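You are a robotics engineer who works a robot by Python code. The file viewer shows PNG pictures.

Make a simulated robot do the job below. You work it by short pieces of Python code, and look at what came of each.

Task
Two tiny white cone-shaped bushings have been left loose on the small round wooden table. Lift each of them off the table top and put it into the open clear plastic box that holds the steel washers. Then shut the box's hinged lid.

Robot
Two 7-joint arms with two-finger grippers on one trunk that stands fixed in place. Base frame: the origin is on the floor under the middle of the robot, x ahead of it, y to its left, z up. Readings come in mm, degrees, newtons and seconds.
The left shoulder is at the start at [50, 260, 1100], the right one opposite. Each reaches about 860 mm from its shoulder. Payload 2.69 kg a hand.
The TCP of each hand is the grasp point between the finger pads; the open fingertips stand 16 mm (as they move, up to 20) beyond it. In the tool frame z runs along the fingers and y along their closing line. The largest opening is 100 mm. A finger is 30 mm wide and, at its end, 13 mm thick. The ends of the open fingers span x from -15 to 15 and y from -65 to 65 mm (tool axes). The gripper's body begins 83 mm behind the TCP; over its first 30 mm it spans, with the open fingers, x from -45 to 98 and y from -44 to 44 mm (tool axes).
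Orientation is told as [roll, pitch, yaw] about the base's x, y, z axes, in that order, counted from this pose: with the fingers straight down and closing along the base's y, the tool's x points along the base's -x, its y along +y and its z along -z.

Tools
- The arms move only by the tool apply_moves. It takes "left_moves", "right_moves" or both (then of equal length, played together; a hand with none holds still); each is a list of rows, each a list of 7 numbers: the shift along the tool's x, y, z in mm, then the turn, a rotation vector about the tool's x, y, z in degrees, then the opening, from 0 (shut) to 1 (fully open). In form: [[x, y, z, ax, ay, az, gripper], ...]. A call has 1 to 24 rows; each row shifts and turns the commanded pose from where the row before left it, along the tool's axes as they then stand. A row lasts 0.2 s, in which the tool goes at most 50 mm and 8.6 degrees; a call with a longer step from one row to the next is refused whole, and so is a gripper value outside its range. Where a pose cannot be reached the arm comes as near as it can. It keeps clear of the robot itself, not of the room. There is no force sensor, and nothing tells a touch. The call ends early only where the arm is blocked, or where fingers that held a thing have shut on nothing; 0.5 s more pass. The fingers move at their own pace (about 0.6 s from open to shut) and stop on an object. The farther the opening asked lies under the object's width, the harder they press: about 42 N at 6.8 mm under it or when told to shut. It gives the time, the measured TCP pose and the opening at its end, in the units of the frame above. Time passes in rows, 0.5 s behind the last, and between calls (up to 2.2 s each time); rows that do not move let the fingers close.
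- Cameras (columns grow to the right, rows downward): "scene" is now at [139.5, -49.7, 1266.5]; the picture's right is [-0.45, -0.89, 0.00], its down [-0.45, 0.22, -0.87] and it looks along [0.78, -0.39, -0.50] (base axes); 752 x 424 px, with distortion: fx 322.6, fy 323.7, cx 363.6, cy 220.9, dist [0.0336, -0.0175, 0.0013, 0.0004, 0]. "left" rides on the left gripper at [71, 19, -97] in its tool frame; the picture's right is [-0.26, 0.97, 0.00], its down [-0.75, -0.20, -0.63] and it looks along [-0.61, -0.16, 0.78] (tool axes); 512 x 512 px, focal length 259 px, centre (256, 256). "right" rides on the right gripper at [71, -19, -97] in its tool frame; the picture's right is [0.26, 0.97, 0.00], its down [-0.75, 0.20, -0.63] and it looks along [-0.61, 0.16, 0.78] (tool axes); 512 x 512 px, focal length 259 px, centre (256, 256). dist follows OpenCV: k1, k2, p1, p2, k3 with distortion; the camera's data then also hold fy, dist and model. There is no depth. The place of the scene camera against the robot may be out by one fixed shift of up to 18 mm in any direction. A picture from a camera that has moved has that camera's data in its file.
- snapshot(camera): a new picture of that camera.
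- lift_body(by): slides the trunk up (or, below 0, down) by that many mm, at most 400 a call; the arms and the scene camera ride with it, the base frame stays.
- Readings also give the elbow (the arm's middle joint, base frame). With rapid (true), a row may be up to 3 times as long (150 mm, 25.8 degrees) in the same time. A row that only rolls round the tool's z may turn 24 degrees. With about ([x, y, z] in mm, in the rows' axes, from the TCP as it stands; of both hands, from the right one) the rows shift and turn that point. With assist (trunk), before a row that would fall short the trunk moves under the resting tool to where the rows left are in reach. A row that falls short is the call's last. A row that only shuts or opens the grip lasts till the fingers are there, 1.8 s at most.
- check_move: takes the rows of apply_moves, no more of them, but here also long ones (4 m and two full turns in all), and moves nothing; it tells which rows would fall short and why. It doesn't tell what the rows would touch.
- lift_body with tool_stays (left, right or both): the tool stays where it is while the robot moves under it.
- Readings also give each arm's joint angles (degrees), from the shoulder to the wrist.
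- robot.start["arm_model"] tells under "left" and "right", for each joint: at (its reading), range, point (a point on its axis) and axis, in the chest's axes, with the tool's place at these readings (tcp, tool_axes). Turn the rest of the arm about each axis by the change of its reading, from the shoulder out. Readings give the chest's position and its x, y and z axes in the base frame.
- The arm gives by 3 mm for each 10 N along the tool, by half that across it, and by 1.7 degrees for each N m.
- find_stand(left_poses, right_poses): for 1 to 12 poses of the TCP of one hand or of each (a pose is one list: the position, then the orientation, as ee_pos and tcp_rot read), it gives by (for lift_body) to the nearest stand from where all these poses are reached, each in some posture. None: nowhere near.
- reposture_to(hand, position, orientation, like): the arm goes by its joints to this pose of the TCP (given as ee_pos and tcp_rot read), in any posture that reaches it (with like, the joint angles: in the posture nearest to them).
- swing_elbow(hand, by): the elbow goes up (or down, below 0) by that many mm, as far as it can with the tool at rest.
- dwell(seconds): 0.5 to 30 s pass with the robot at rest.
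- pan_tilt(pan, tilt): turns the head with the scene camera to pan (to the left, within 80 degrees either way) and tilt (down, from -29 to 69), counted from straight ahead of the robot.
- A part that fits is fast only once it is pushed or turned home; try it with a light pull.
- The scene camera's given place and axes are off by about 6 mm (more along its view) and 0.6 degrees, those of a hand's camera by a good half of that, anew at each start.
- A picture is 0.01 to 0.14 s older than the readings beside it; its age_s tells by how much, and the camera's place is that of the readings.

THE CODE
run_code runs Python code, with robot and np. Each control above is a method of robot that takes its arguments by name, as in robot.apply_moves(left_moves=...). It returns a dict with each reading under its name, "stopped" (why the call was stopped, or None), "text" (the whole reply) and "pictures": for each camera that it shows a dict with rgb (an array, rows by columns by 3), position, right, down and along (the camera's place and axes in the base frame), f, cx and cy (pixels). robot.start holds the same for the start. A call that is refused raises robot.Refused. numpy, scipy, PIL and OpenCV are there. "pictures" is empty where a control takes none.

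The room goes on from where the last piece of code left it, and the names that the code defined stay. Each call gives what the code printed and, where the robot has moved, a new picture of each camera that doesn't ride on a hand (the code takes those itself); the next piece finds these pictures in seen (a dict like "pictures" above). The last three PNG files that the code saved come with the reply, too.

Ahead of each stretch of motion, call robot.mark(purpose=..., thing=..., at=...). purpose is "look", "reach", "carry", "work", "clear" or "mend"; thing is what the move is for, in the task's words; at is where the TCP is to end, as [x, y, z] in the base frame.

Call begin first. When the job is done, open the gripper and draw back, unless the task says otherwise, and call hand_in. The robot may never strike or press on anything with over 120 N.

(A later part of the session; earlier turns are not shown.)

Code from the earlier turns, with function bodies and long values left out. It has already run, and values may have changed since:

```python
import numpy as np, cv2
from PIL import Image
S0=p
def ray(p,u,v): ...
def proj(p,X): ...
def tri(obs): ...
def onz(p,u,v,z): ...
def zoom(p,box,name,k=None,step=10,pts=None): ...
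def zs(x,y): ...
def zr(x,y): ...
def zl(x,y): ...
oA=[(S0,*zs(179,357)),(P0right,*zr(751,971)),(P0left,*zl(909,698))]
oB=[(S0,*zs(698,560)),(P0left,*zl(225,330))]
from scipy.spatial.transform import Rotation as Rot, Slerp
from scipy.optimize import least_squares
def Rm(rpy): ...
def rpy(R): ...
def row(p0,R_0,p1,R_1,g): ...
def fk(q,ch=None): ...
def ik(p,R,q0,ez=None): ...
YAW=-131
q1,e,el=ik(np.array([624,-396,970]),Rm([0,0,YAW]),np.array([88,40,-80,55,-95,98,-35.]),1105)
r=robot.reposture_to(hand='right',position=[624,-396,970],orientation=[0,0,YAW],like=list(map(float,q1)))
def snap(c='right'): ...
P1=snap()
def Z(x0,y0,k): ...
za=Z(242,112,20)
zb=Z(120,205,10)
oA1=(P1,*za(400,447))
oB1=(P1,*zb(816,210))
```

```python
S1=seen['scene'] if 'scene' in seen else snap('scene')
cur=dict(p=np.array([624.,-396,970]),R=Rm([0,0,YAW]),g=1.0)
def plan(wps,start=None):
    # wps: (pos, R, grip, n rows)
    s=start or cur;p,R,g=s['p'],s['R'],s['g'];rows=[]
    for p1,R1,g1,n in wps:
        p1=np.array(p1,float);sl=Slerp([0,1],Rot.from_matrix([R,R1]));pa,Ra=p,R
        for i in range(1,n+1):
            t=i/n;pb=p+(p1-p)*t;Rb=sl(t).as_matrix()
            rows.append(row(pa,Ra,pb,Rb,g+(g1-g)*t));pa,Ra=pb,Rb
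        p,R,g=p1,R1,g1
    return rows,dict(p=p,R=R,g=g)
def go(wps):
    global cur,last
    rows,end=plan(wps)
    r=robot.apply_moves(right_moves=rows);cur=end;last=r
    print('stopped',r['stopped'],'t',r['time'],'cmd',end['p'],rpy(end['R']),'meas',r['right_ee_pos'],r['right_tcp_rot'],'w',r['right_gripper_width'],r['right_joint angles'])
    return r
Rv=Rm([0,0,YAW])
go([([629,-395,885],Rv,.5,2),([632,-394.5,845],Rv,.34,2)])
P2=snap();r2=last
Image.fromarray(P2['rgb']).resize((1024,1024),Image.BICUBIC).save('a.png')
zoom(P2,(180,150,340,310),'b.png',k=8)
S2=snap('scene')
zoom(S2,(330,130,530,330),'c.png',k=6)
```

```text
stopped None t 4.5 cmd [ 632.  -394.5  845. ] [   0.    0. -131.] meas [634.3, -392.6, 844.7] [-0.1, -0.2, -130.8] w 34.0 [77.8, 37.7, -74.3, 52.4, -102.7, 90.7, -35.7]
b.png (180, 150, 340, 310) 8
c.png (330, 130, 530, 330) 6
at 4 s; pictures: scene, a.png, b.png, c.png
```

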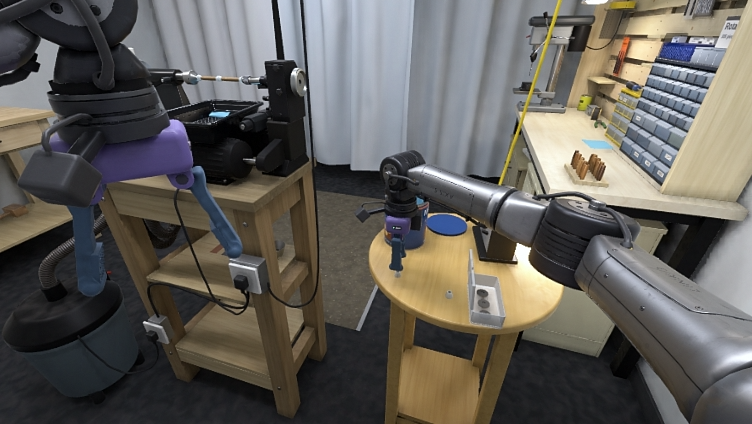

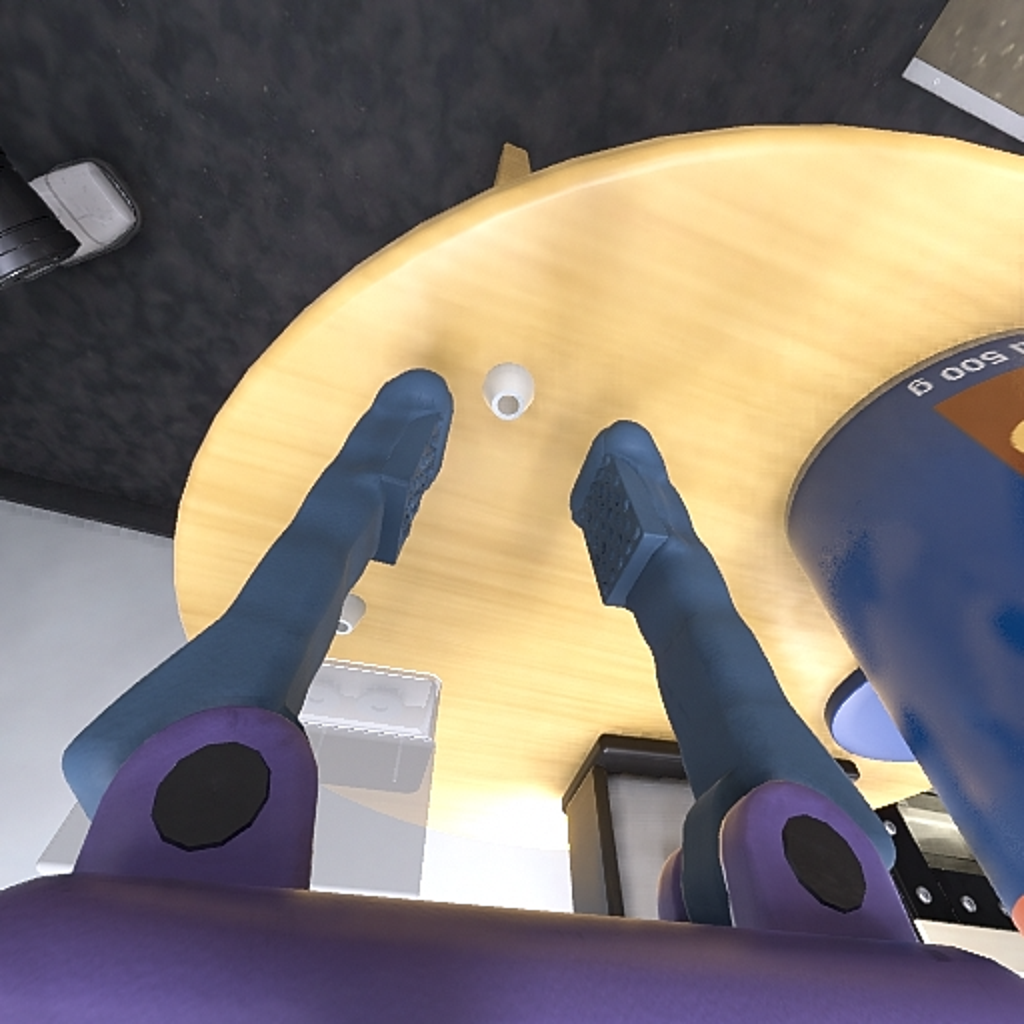

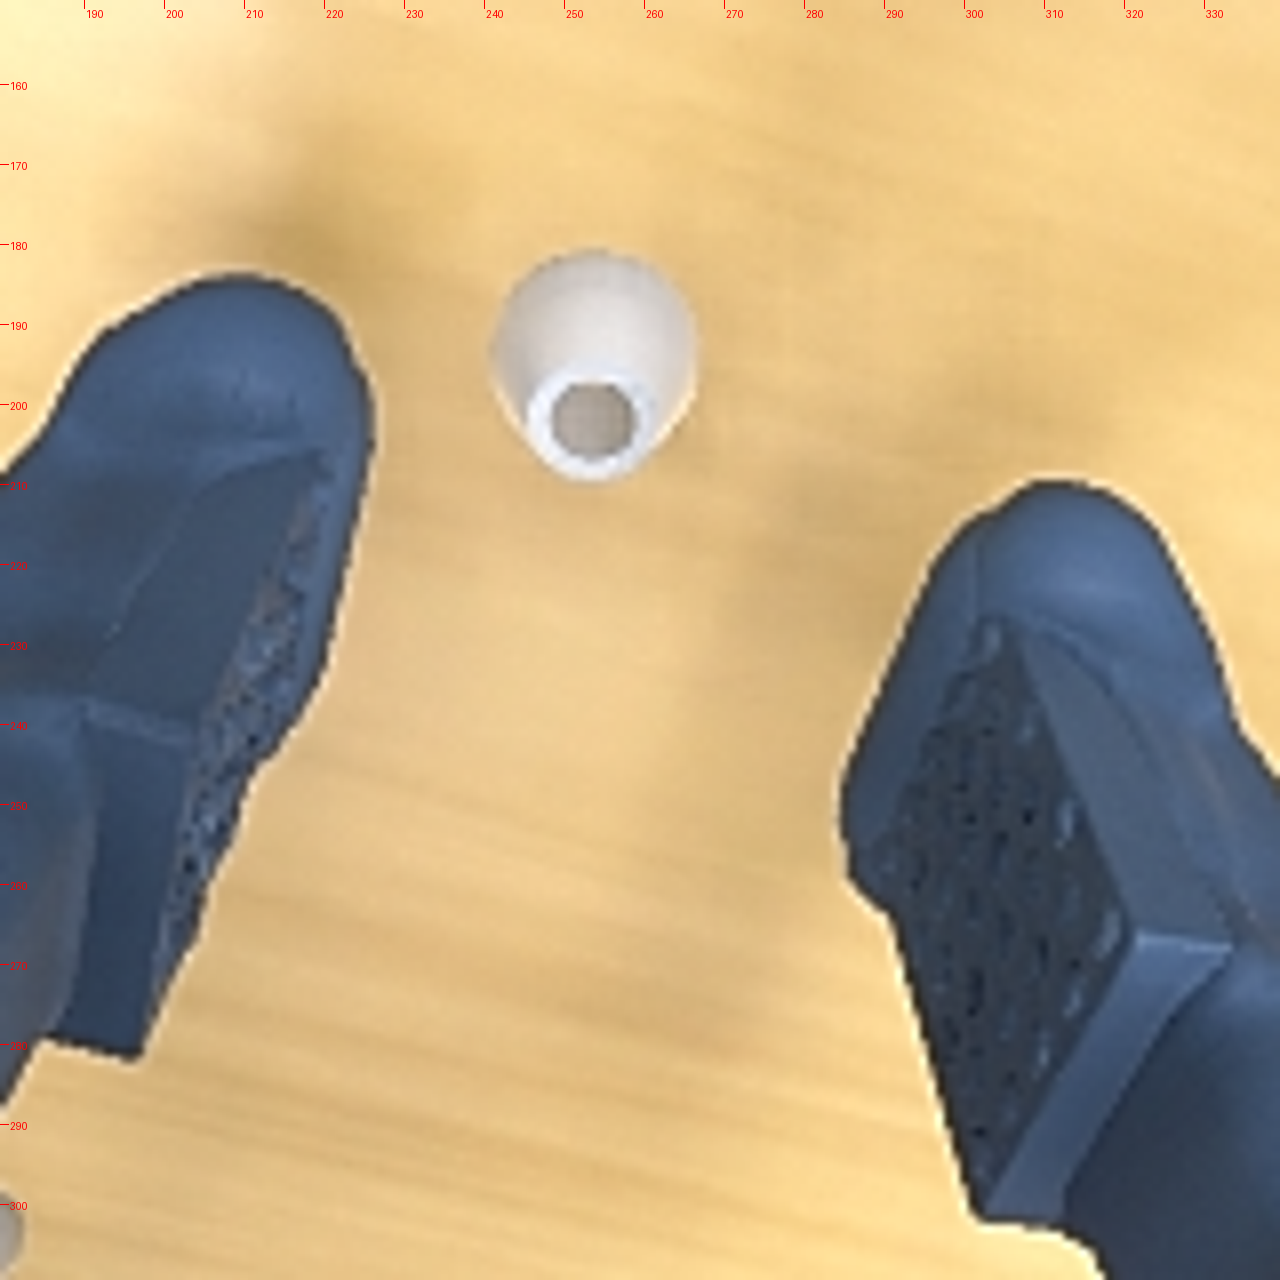

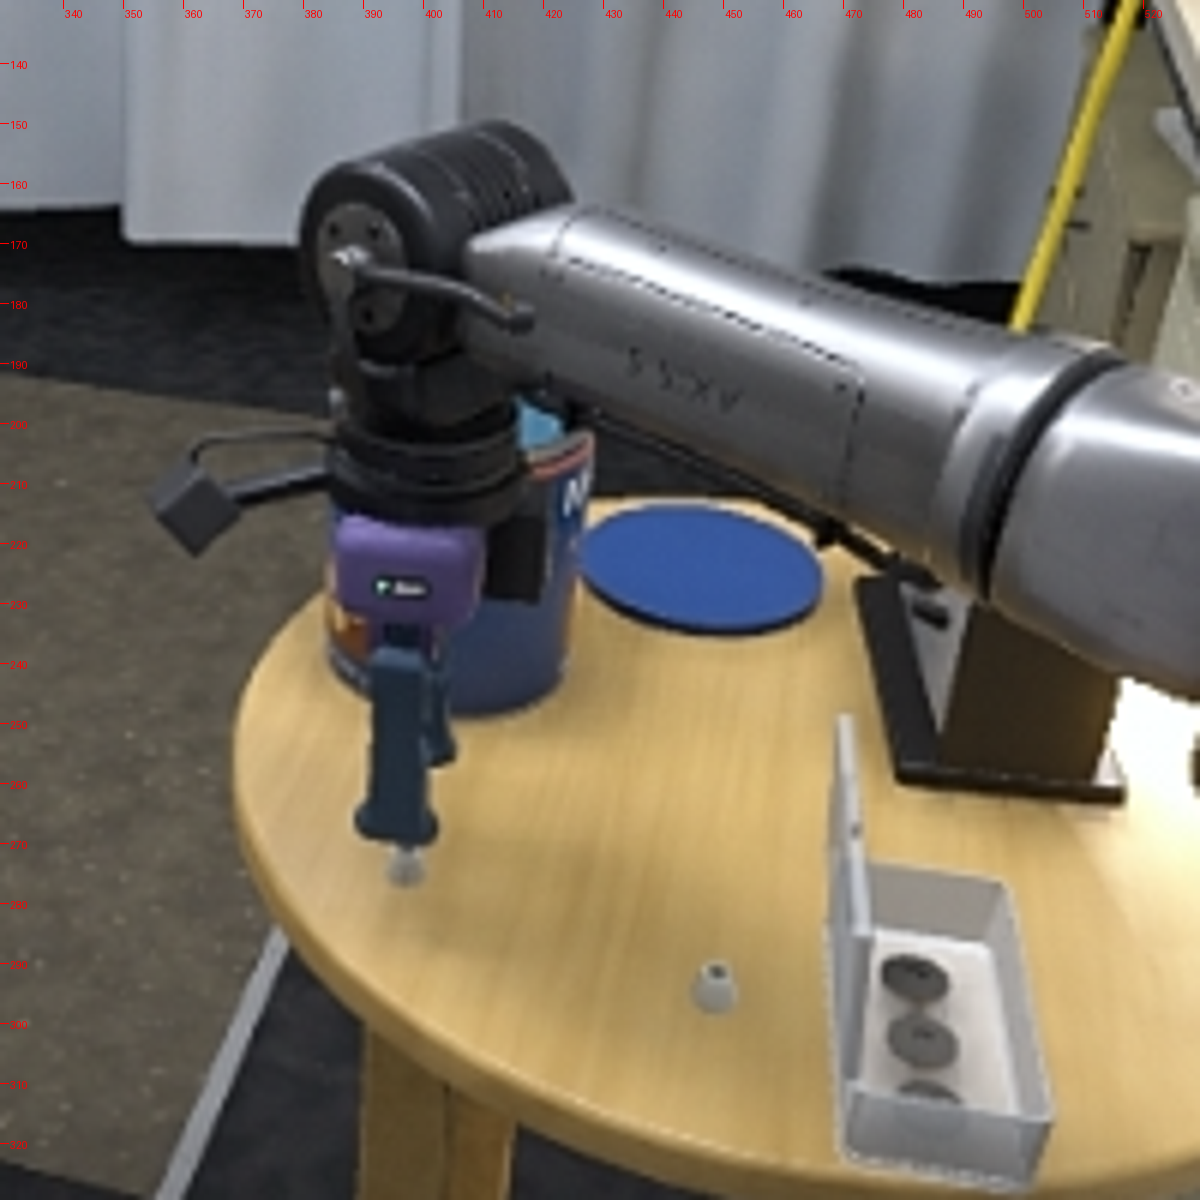

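```python
z2=Z(180,150,8)
oA2=(P2,*z2(594,420))
print('A',tri([oA1,oA2]),tri([oA[1],oA1,oA2]),tri([oA[1],oA2]))
print('A base',tri([(P1,*za(400,378)),(P2,*z2(595,350))]),tri([(P0right,*zr(755,945)),(P1,*za(400,378)),(P2,*z2(595,350))]))
def toolcam(P,r):
    R=Rm(r['right_tcp_rot']);p=np.array(r['right_ee_pos'])
    T=dict(P);T['position']=R.T@(P['position']-p)
    for k in['right','down','along']:T[k]=R.T@P[k]
    return T
s=robot.snapshot(camera='right');print(s['text'])
T2=toolcam(P2,r2)
np.set_printoptions(precision=3)
print({k:v for k,v in T2.items() if k!='rgb'})
np.set_printoptions(precision=1)
def sym(T,a,b):
    f=lambda X:np.r_[proj(T,[X[0],-X[1],X[2]])-a,proj(T,X)-b]
    s=least_squares(f,[0,20,0]);return s.x,s.fun
print(sym(T2,z2(195,745),z2(1132,935)),sym(T2,z2(140,1060),z2(980,1218)),sym(T2,(211/2-.5,796/2-.5),(824/2-.5,863/2-.5)))
zoom(P1,(80,160,200,290),'a.png',k=8)
zoom(P1,(320,215,440,335),'b.png',k=8)
zoom(P2,(140,280,240,400),'c.png',k=10)
```

```text
A (array([ 633.8, -391.1,  803.3]), [0.8, 0.8]) (array([ 633.3, -393.7,  798.5]), [1.9, 1.3, 1.5]) (array([ 632.6, -394.2,  799. ]), [1.5, 1.5])
A base (array([ 634.2, -390.6,  793. ]), [0.9, 0.9]) (array([ 633.6, -393.3,  787.3]), [1.9, 1.3, 1.7])
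taken
{'position': array([ 70.928, -19.682, -98.114]), 'right': array([ 0.257,  0.966, -0.002]), 'down': array([-0.75 ,  0.198, -0.631]), 'along': array([-0.61 ,  0.164,  0.776]), 'f': 258.9, 'cx': 256.0, 'cy': 256.0, 'age_s': 0.049}
(array([ 10.7,  23.6, -19.8]), array([ 0. , -0.2, -0. ,  0.2])) (array([-10.4,  23.7, -20.4]), array([-0.1,  0.4,  0.1, -0.4])) (array([ 11.9,  34.3, -76.5]), array([-0.1,  1.1,  0.1, -1.4]))
a.png (80, 160, 200, 290) 8
b.png (320, 215, 440, 335) 8
c.png (140, 280, 240, 400) 10
at 4 s; pictures: a.png, b.png, c.png
```

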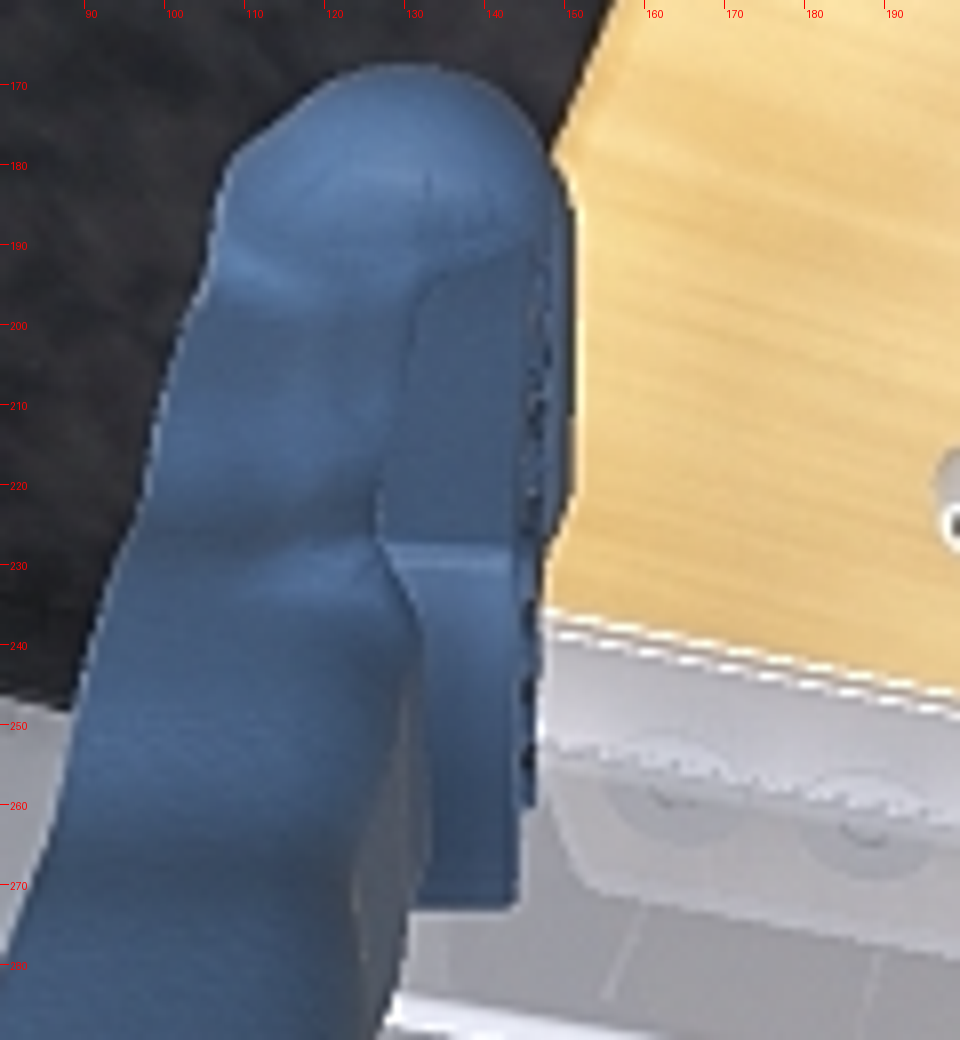

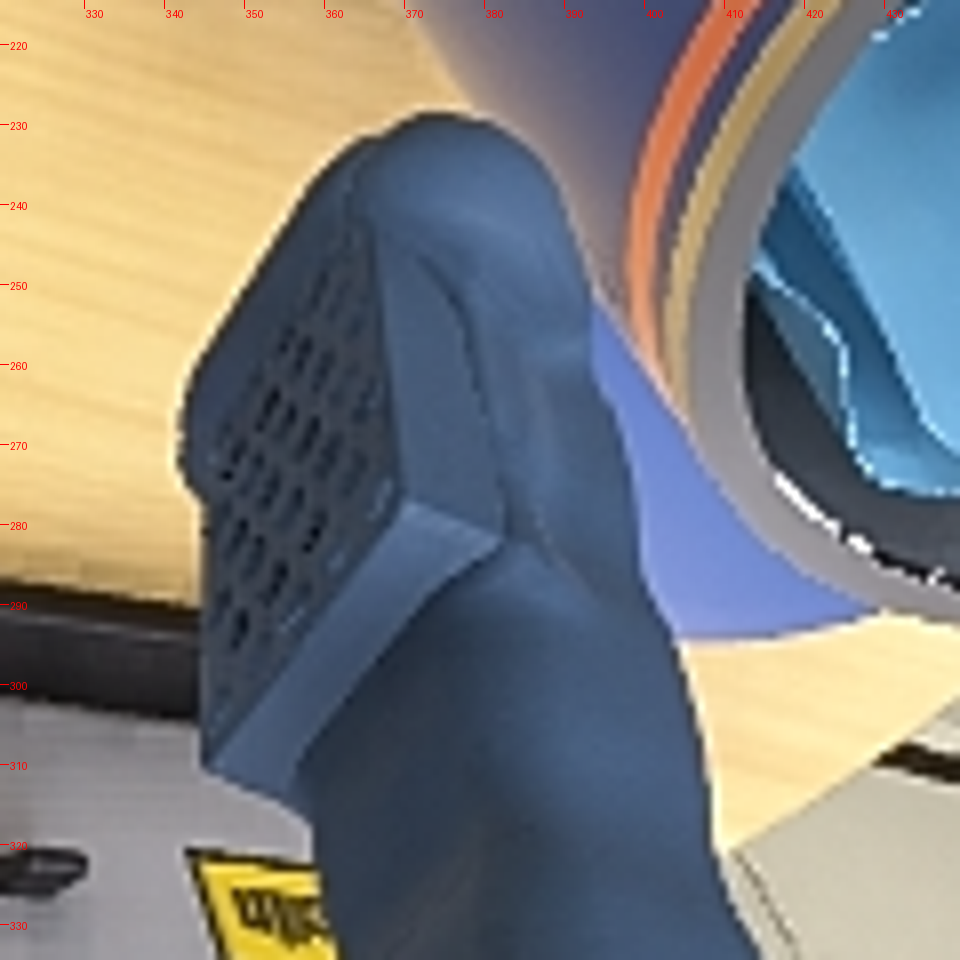

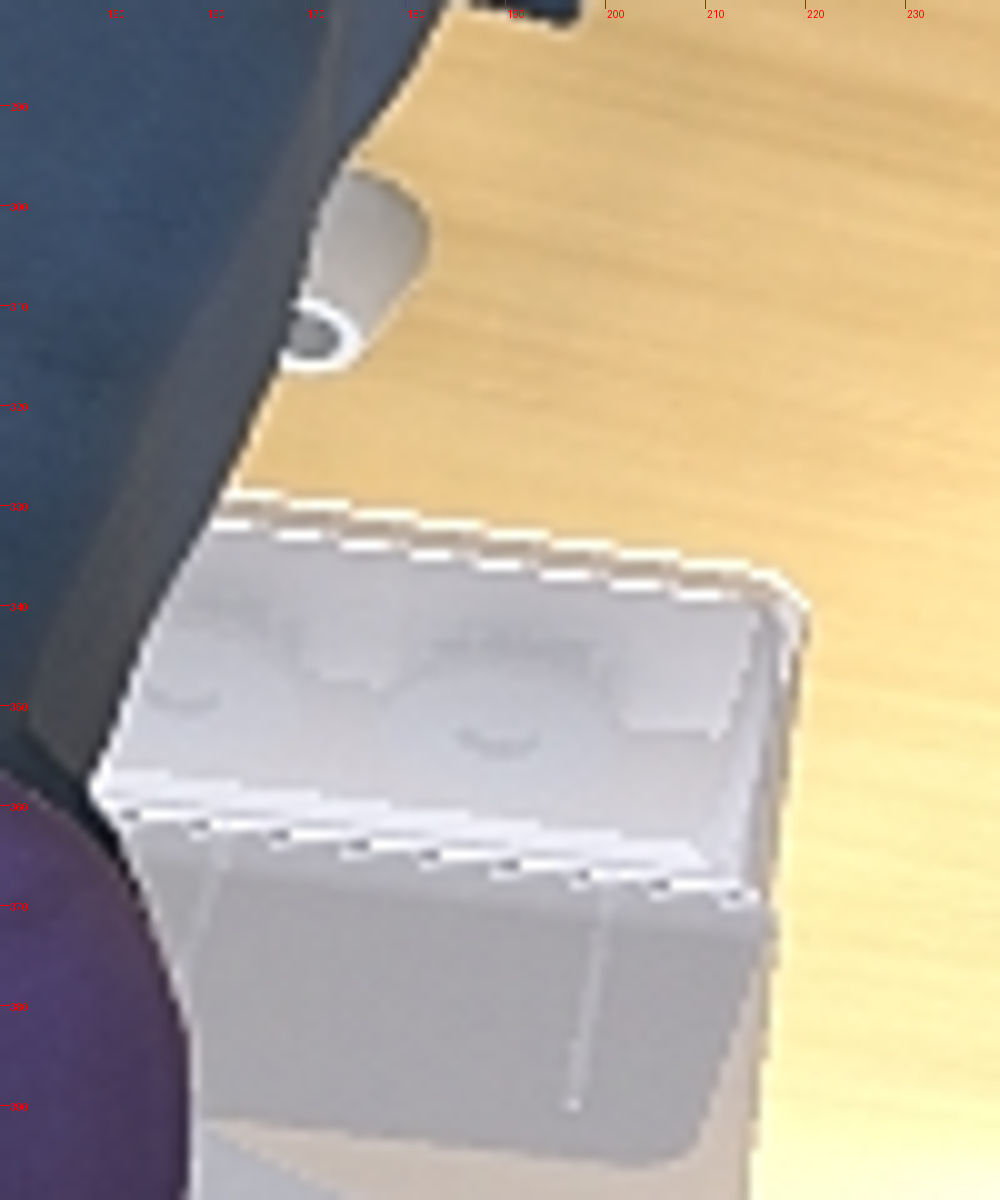

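```python
s=robot.snapshot(camera='right');P2b=s['pictures']['right'];print(s.keys(),P2b['position'],P2['position'])
g=lambda P:cv2.cvtColor(P['rgb'],cv2.COLOR_RGB2GRAY).astype(np.float32)
bl=lambda P:P['rgb'][170:220,230:280,2].astype(np.float32)
sh=cv2.phaseCorrelate(bl(P2),bl(P2b));print(sh)
zc=Z(140,280,10);zfa=Z(80,160,8);zfb=Z(320,215,8);zs2=Z(330,130,6)
views={'r0':(P0right,'r'),'r1':(P1,'r'),'r2':(P2,'r'),'l0':(P0left,'l'),'s0':(S0,'s')}
obs={
'A':{'r0':zr(751,971),'r1':za(400,447),'r2':z2(594,420),'l0':zl(909,698),'s0':zs(179,357)},
'Ab':{'r0':zr(755,945),'r1':za(400,378),'r2':z2(595,350),'l0':zl(934,660),'s0':zs(178,395)},
'B':{'r1':zb(816,210),'r2':zc(310,335),'l0':zl(225,330),'s0':zs(698,560)},
'Bb':{'r0':zr(596,578),'r1':zb(832,160),'l0':zl(273,293),'s0':zs(692,600)},
'lidfar':{'r1':zb(1113,985),'r0':zr(254,823),'s0':zs(910,132)},
'lidnear':{'r0':zr(700,555),'s0':zs(943,492)},
'tabfar':{'r1':zb(668,968),'r0':zr(405,755)},
'tabnear':{'r1':zb(362,918),'r0':zr(522,690)},
'hingefar':{'r1':zb(1128,645),'r0':zr(305,640),'r2':zc(765,905)},
'w1':{'r1':zb(915,630),'r0':zr(331,424),'r2':zc(497,725),'s0':zs(1028,570)},
'w2':{'r1':zb(685,585),'r0':zr(431,354),'s0':zs(1040,677)},
'w3':{'r1':zb(445,540),'r0':zr(535,282)},
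'frontfar':{'s0':zs(1183,407),'r0':zr(138,475)},
'frontnear':{'s0':zs(1255,803),'r0':zr(515,165)},
'hingenear':{'s0':zs(915,750),'r0':zr(697,385)},
}
fing=[(z2(195,745),z2(1132,935),z2(140,1060),z2(980,1218)),(zfa(512,545),zfb(404,500),zfa(517,907),zfb(205,768))]
def unit(v):v=np.array(v,float);return v/np.linalg.norm(v)
TC=dict(position=np.array([71,-19.,-97.]),right=unit([.2567,.9665,0]),down=unit([-.7508,.1994,-.6297]),along=unit([-.6086,.1616,.7768]),f=258.9,cx=256,cy=256)
def pert(P,d):
    B=np.array([P['right'],P['down'],P['along']]).T
    Q=dict(P);Q['position']=P['position']+B@d[:3]
    B2=B@Rot.from_rotvec(d[3:6],degrees=True).as_matrix()
    Q['right'],Q['down'],Q['along']=B2.T;return Q
def bundle():
    vn=list(views);pn=list(obs)
    x0=np.r_[np.zeros(18+6*len(vn)),np.concatenate([tri([(views[v][0],*uv) for v,uv in obs[p].items()])[0] for p in pn]),[10,24,-20,10,50,-20]]
    def un(x):
        M=dict(zip('rls',x[:18].reshape(3,6)));D=dict(zip(vn,x[18:18+6*len(vn)].reshape(-1,6)))
        X=dict(zip(pn,x[18+6*len(vn):-6].reshape(-1,3)));return M,D,X,x[-6:].reshape(2,3)
    def f(x):
        M,D,X,F=un(x);r=[M['r']/[2,2,3,.25,.25,.25],M['l']/[2,2,3,.25,.25,.25],M['s']/[9,9,10,.4,.4,.4]]
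        C={v:pert(views[v][0],M[views[v][1]]+D[v]) for v in vn}
        r+=[D[v]/[.5,.5,.5,.1,.1,.1] for v in vn]
        for p in pn:
            for v,uv in obs[p].items(): r.append((proj(C[v],X[p])-uv)/(.25 if p in 'AB' else .7))
        T=pert(TC,M['r'])
        for (a,b,c,d),(fx,fy,fz) in zip(fing,F):
            for uv,Y in [(a,(fx,-fy,fz)),(b,(fx,fy,fz)),(c,(-fx,-fy,fz)),(d,(-fx,fy,fz))]: r.append((proj(T,Y)-uv)/.6)
        return np.concatenate(r)
    s=least_squares(f,x0,loss='soft_l1');sd=np.sqrt(np.diag(np.linalg.inv(s.jac.T@s.jac)))
    M,D,X,F=un(s.x);Ms,_,Xs,_=un(sd)
    print('cost',s.cost,len(s.fun)-len(x0));print(M,Ms['r']);print(D);print(F)
    for p in pn:print(p,X[p],Xs[p])
    return M,D,X
M,D,X=bundle()
```

```text
dict_keys(['stopped', 'text', 'taken', 'pictures']) [ 666.1 -325.9  942.6] [ 666.1 -325.9  942.6]
((-0.04216121450347643, -0.0515970962768435), 0.9983105960845947)
cost 12.50235004732348 55
{'r': array([-0.5,  2.6,  3.5,  0.2,  0. , -0.2]), 'l': array([ 0.4,  0.4,  2.8, -0. ,  0.2, -0.1]), 's': array([ 7.5, -3.9, -4.7,  0.2,  0.1,  0.1])} [0.3 2.5 2.7 0.2 0.1 0.1]
{'r0': array([ 0.1,  0. ,  0. ,  0. ,  0.1, -0. ]), 'r1': array([-0.4,  0.1, -0.1, -0. , -0.1, -0. ]), 'r2': array([ 0.4, -0. ,  0.2,  0. ,  0. ,  0.1]), 'l0': array([ 0. ,  0. ,  0.1, -0. ,  0. , -0. ]), 's0': array([ 0., -0., -0.,  0.,  0.,  0.])}
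[[ 10.2  22.4 -21.7]
 [ 10.6  43.  -21.7]]
A [ 631.4 -394.1  801.9] [0.7 1.  3.7]
Ab [ 631.5 -393.9  790.7] [0.8 1.1 3.8]
B [ 522.8 -455.9  802.3] [0.8 0.9 3.6]
Bb [ 522.7 -456.   790. ] [1.  1.1 3.8]
lidfar [ 538.8 -512.9  884.6] [1.  1.1 3.5]
lidnear [ 446.6 -433.9  887.8] [1.9 1.2 4.1]
tabfar [ 505.1 -482.8  893.1] [1.1 1.1 3.6]
tabnear [ 482.8 -462.8  893.7] [1.2 1.1 3.5]
hingefar [ 533.5 -517.2  825.6] [1.1 1.3 3.6]
w1 [ 493.7 -522.3  795.6] [1.1 1.2 3.7]
w2 [ 469.5 -501.7  795.4] [1.2 1.2 3.8]
w3 [ 445.3 -480.8  796. ] [1.3 1.1 3.8]
frontfar [ 491.4 -553.5  833.3] [2.9 2.2 5.5]
frontnear [ 406.8 -484.8  825.6] [1.8 1.5 4.4]
hingenear [ 446.9 -441.4  821.8] [1.9 1.4 4.4]
at 4 s; pictures: none, as the robot has not moved
```

```python
def fmask(P):
    a=P['rgb'].astype(np.float32);a=cv2.resize(a,None,fx=4,fy=4,interpolation=cv2.INTER_CUBIC)
    return a
def contour(P,box,dark=False):
    a=fmask(P)
    m=(a[...,0]<150)&(a[...,2]-a[...,0]>-45)
    if dark: m&=~((a[...,2]<70)&(a[...,2]-a[...,0]<18))
    m=cv2.morphologyEx(m.astype(np.uint8),cv2.MORPH_CLOSE,np.ones((5,5)))
    cs,_=cv2.findContours(m,cv2.RETR_LIST,cv2.CHAIN_APPROX_NONE)
    c=np.concatenate([k[:,0] for k in cs if len(k)>200]);c=(c+.5)/4-.5
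    return c[(c[:,0]>box[0])&(c[:,0]<box[2])&(c[:,1]>box[1])&(c[:,1]<box[3])]
Tr=pert(TC,np.r_[0,0,0,M['r'][3:]])
def dirs(c):return np.array([ray(Tr,u,v)[1] for u,v in c])
for P,w,bl_,br_ in [(P1,100.1,(140,182,160,222),(335,235,365,275)),(P2,34,(210,185,235,240),(280,212,305,265))]:
    dl=dirs(contour(P,bl_));dr=dirs(contour(P,br_))
    al=np.percentile(np.arctan2(dl[:,1],dl[:,2]),90);ar=np.percentile(np.arctan2(dr[:,1],dr[:,2]),10)
    for rr in [5,6.5,7.5]:
        # camera (y,z) relative to tip circle centre level
        A_=np.array([[np.cos(al),-np.sin(al)],[np.cos(ar),-np.sin(ar)]])
        b_=np.array([-(w/2+rr)*np.cos(al)+rr,(w/2+rr)*np.cos(ar)-rr])
        y,z=np.linalg.solve(A_,b_);print(w,rr,np.degrees([al,ar]),'cam y',round(y,1),'cam to tip end',round(-z+rr,1))
def sph(pts):
    d=dirs(pts);n=np.linalg.lstsq(d,np.ones(len(d)),rcond=None)[0];c=unit(n);return c,np.arccos(1/np.linalg.norm(n))
for L,Rr in [([zfa(300,100),zfa(350,72),zfa(405,62),zfa(460,70),zfa(510,100),zfa(545,145)],[zfb(385,135),zfb(410,118),zfb(445,112),zfb(490,122),zfb(530,150),zfb(560,195)]),
  ([z2(160,297),z2(200,278),z2(240,272),z2(290,281),z2(330,308),z2(350,345)],[z2(1000,505),z2(1025,486),z2(1060,479),z2(1105,487),z2(1145,512),z2(1175,555)])]:
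    cl,al=sph(L);cr,ar=sph(Rr)
    h=107
    pl=TC['position']+cl*h/cl[2];pr=TC['position']+cr*h/cr[2]
    print(pl,pr,np.sin(al)*h/cl[2],np.sin(ar)*h/cr[2])
print(pert(TC,M['r'])['position'])
```

```text
100.1 5 [-16.6  32.7] cam y -18.4 cam to tip end 110.3
100.1 6.5 [-16.6  32.7] cam y -18.5 cam to tip end 111.5
100.1 7.5 [-16.6  32.7] cam y -18.5 cam to tip end 112.2
34 5 [ 0.7 18.1] cam y -18.3 cam to tip end 112.4
34 6.5 [ 0.7 18.1] cam y -18.3 cam to tip end 113.6
34 7.5 [ 0.7 18.1] cam y -18.3 cam to tip end 114.5
[ 12.1 -59.1  10. ] [12.5 59.1 10. ] 7.242444035645153 6.492297907412568
[ 14.3 -25.5  10. ] [14.2 24.3 10. ] 6.707197965613329 6.625898864843153
[ 66.7 -18.4 -95.9]
at 4 s; pictures: none, as the robot has not moved
```

```python
cur['p']=np.array([633.8,-392.4,845.2])
go([([631.6,-393.9,820],Rv,.29,1),([631.4,-394,810.5],Rv,.29,2)])
P3=snap();r3=last
def cal(P):return pert(P,M['r'])
print(P3['position'])
zoom(cal(P3),(180,160,340,320),'b.png',k=8,pts=[X['A'],X['Ab'],np.array(r3['right_ee_pos'])-[0,0,13]])
```

```text
stopped None t 5.5 cmd [ 631.4 -394.   810.5] [   0.    0. -131.] meas [630.1, -395.8, 810.0] [-0.1, -0.3, -130.8] w 29.1 [74.7, 37.6, -74.8, 51.5, -103.2, 87.1, -36.5]
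[ 663.6 -329.8  907.6]
b.png (180, 160, 340, 320) 8
at 5 s; pictures: scene, b.png
```

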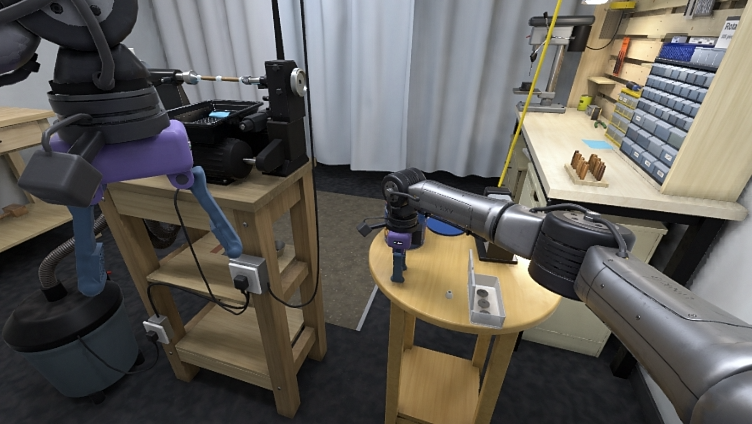

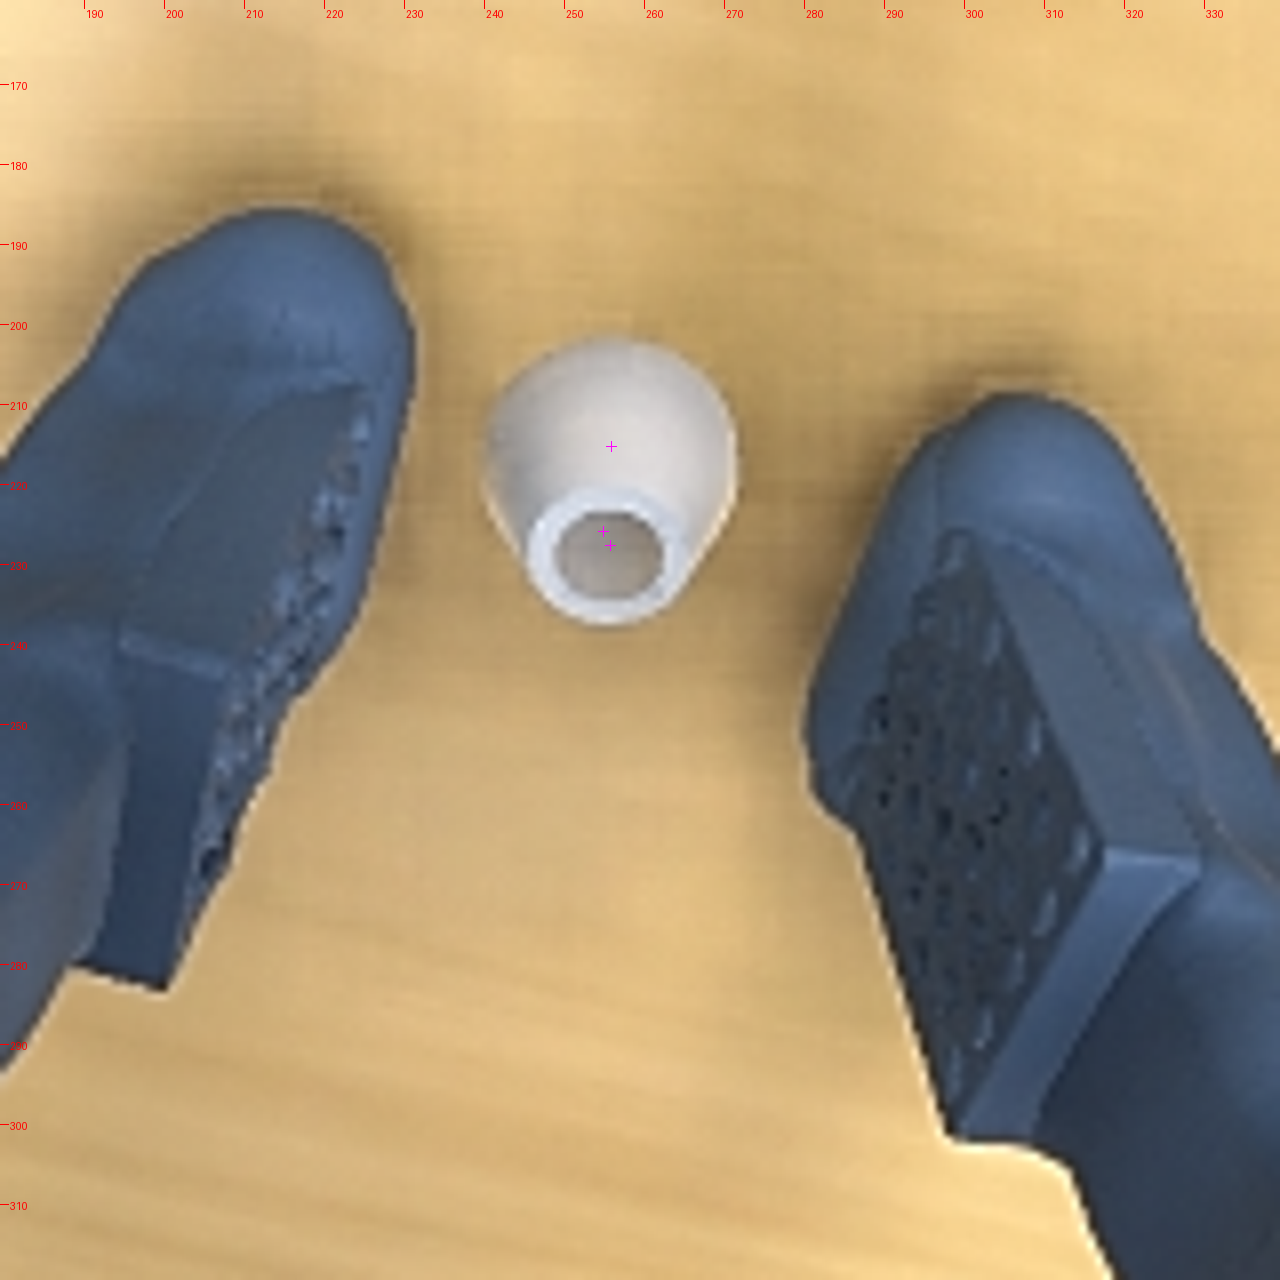

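```python
cur['p']=np.array([629.8,-396,810.3])
go([(cur['p'],Rv,.08,1)])
P4=snap()
zoom(cal(P4),(180,160,340,320),'b.png',k=6,pts=[X['A'],X['Ab']])
```

```text
stopped None t 6.2 cmd [ 629.8 -396.   810.3] [   0.    0. -131.] meas [630.6, -395.8, 812.2] [0.0, 0.3, -130.9] w 10.7 [74.7, 37.9, -74.6, 52.0, -103.0, 86.9, -36.4]
b.png (180, 160, 340, 320) 6
at 6 s; pictures: scene, b.png
```

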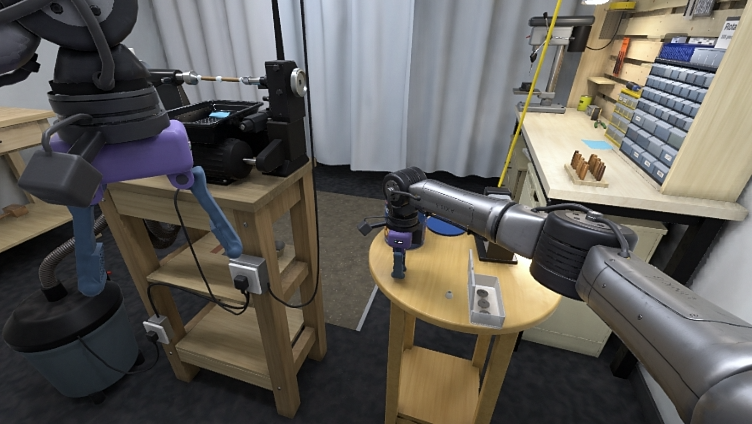

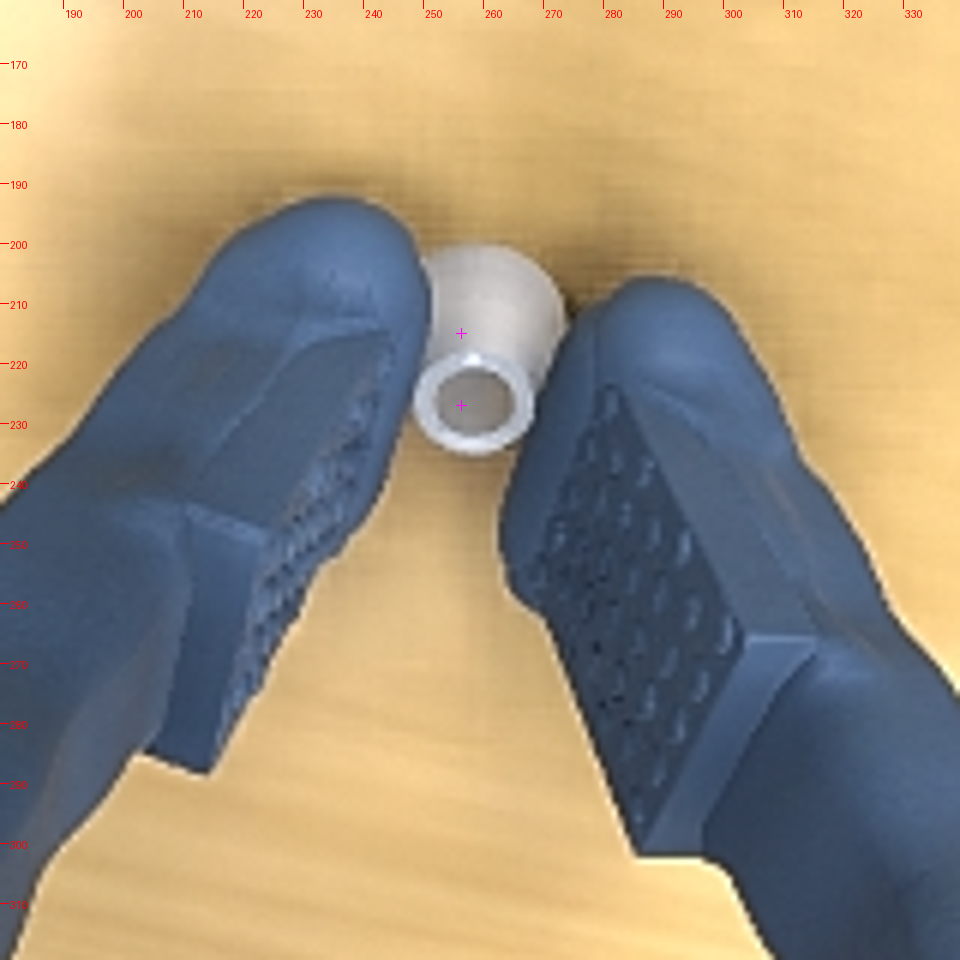

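```python
robot.mark(purpose='carry',thing='white cone-shaped bushing (far one)',at=[478,-515,817])
go([([629.8,-396,817],Rv,.08,1),([627,-398,835],Rv,.08,1)])
P5=snap()
zoom(cal(P5),(180,160,340,320),'b.png',k=6,pts=[X['A'],X['Ab']])
print(P4['position'],P5['position'])
```

```text
stopped None t 7.1 cmd [ 627. -398.  835.] [   0.    0. -131.] meas [625.8, -396.7, 832.6] [0.0, 0.2, -130.9] w 7.0 [76.3, 39.5, -74.2, 54.6, -102.5, 89.3, -35.4]
b.png (180, 160, 340, 320) 6
[ 662.8 -329.5  910.2] [ 658.4 -332.6  930.9]
at 7 s; pictures: scene, b.png
```

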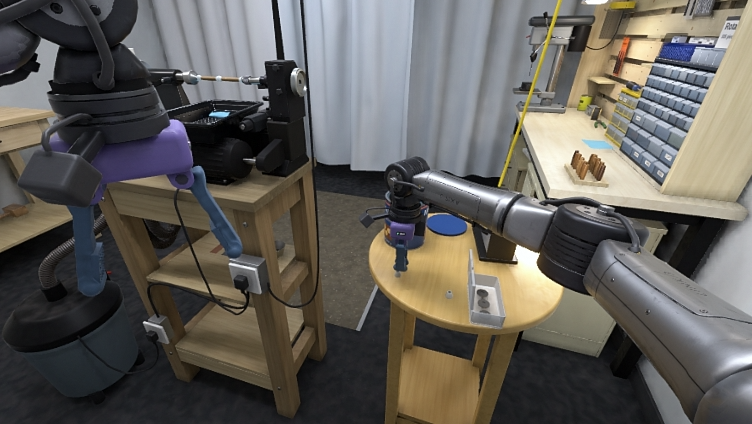

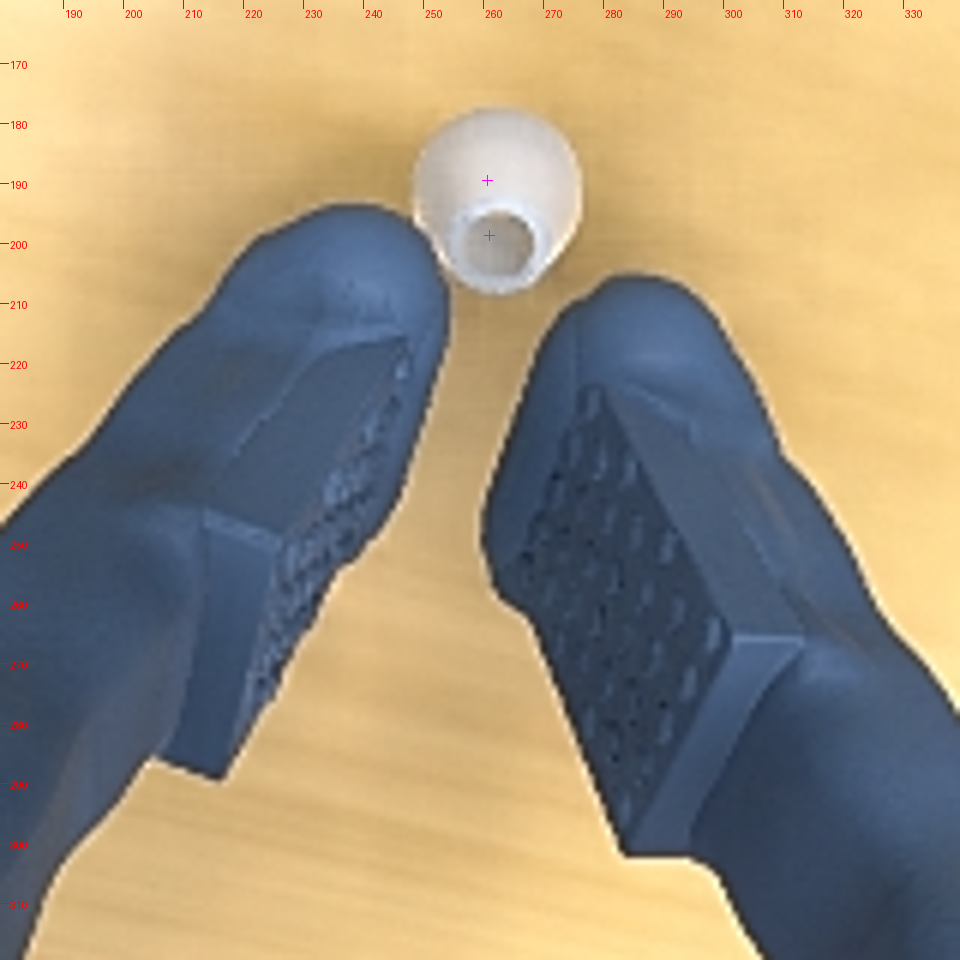

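```python
P5b=snap();print(P5b['position'],P5['position'])
cam=pert(TC,M['r'])['position']
def tipfit(P,side):
    c=contour(P,(170,175,262,215) if side<0 else (270,195,345,235))
    top=c[np.argmin(c[:,1])];u0=c[c[:,1]<top[1]+.3][:,0].mean()
    k=c[(c[:,0]>u0-(8 if side<0 else 6))&(c[:,0]<u0+12)&(c[:,1]<top[1]+9)]
    d=dirs(k);return np.max(d[:,0]/d[:,2]),sph(k),np.max(np.arctan2(d[:,0],d[:,2]))
for P,w in [(P2,34),(P3,29),(P4,10.7),(P5,7)]:
    for sd in(-1,1):
        _,(c,a),ang=tipfit(P,sd)
        h=((8.4-cam[0])*np.cos(ang)+6.6)/np.sin(ang)
        print(w,sd,'centre z',round(cam[2]+h,1),cam+c*h/c[2],round(np.sin(a)*h/c[2],1))
z3=Z(180,160,8);z6=Z(180,160,6)
print(tri([(cal(P0right),*zr(751,971)),(cal(P1),*za(400,447)),(cal(P2),*z2(594,420)),(cal(P3),*z3(609,556))]))
print(onz(cal(P4),*z6(475,402),802),onz(cal(P5),*z6(498,244),802))
zoom(seen['scene'],(370,235,430,295),'a.png',k=16)
zoom(P4,(225,180,305,260),'b.png',k=14)
```

```text
[ 658.4 -332.6  930.9] [ 658.4 -332.6  930.9]
34 -1 centre z 14.4 [  7.1 -24.9  14.4] 7.7
34 1 centre z 14.0 [ 8.3 25.6 14. ] 6.7
29 -1 centre z 14.6 [  6.1 -22.3  14.6] 8.6
29 1 centre z 14.4 [ 8.  23.1 14.4] 6.9
10.7 -1 centre z 12.8 [  6.9 -12.6  12.8] 7.9
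10.7 1 centre z 12.8 [ 8.  13.3 12.8] 6.9
7 -1 centre z 12.3 [  7.1 -11.1  12.3] 7.7
7 1 centre z 12.0 [ 8.1 11.7 12. ] 6.9
(array([ 631.5, -394.5,  802.2]), [0.8, 0.7, 0.9, 0.4])
[ 632.6 -394.2  802. ] [ 631.8 -395.2  802. ]
a.png (370, 235, 430, 295) 16
b.png (225, 180, 305, 260) 14
at 7 s; pictures: a.png, b.png
```

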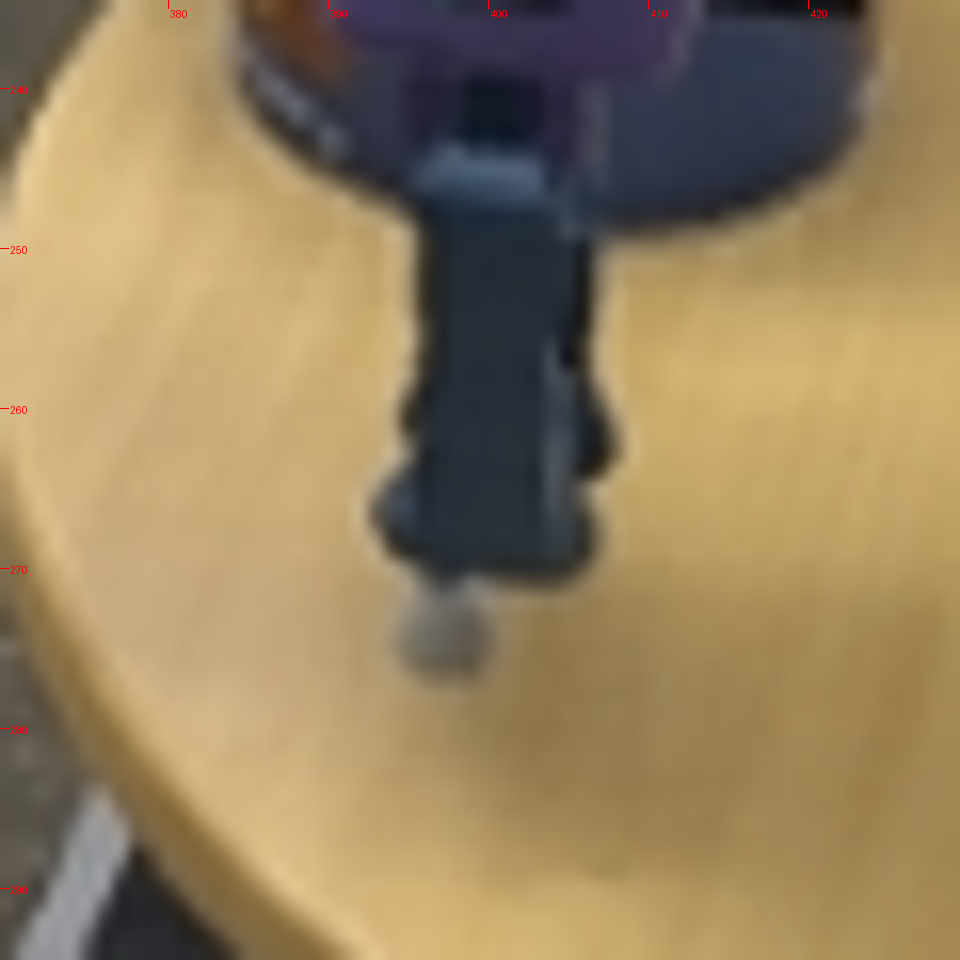

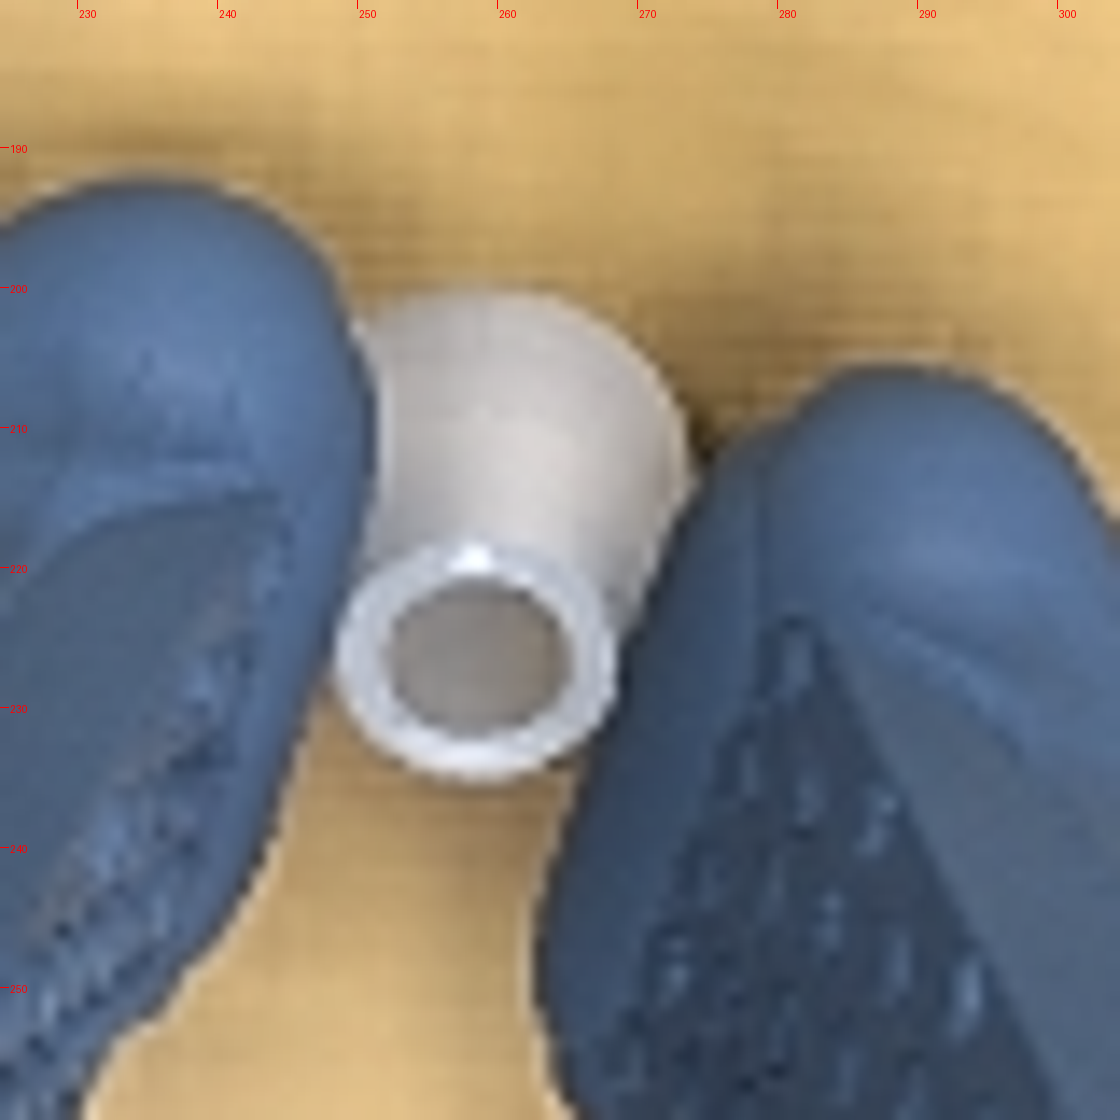

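```python
robot.mark(purpose='mend',thing='white cone-shaped bushing (far one)',at=[631,-395,808])
go([([630.5,-395.5,828],Rv,.22,1),([631.3,-394.8,820],Rv,.22,1),([631.3,-394.8,807.5],Rv,.22,2)])
P6=snap()
print(P6['position'])
zoom(cal(P6),(205,170,325,290),'b.png',k=8,pts=[X['A'],X['Ab']])
```

```text
stopped None t 8.3 cmd [ 631.3 -394.8  807.5] [   0.    0. -131.] meas [631.1, -395.1, 808.9] [0.0, 0.2, -130.9] w 22.2 [74.6, 37.4, -74.7, 51.1, -103.0, 86.7, -36.6]
[ 663.6 -329.7  906.7]
b.png (205, 170, 325, 290) 8
at 8 s; pictures: scene, b.png
```

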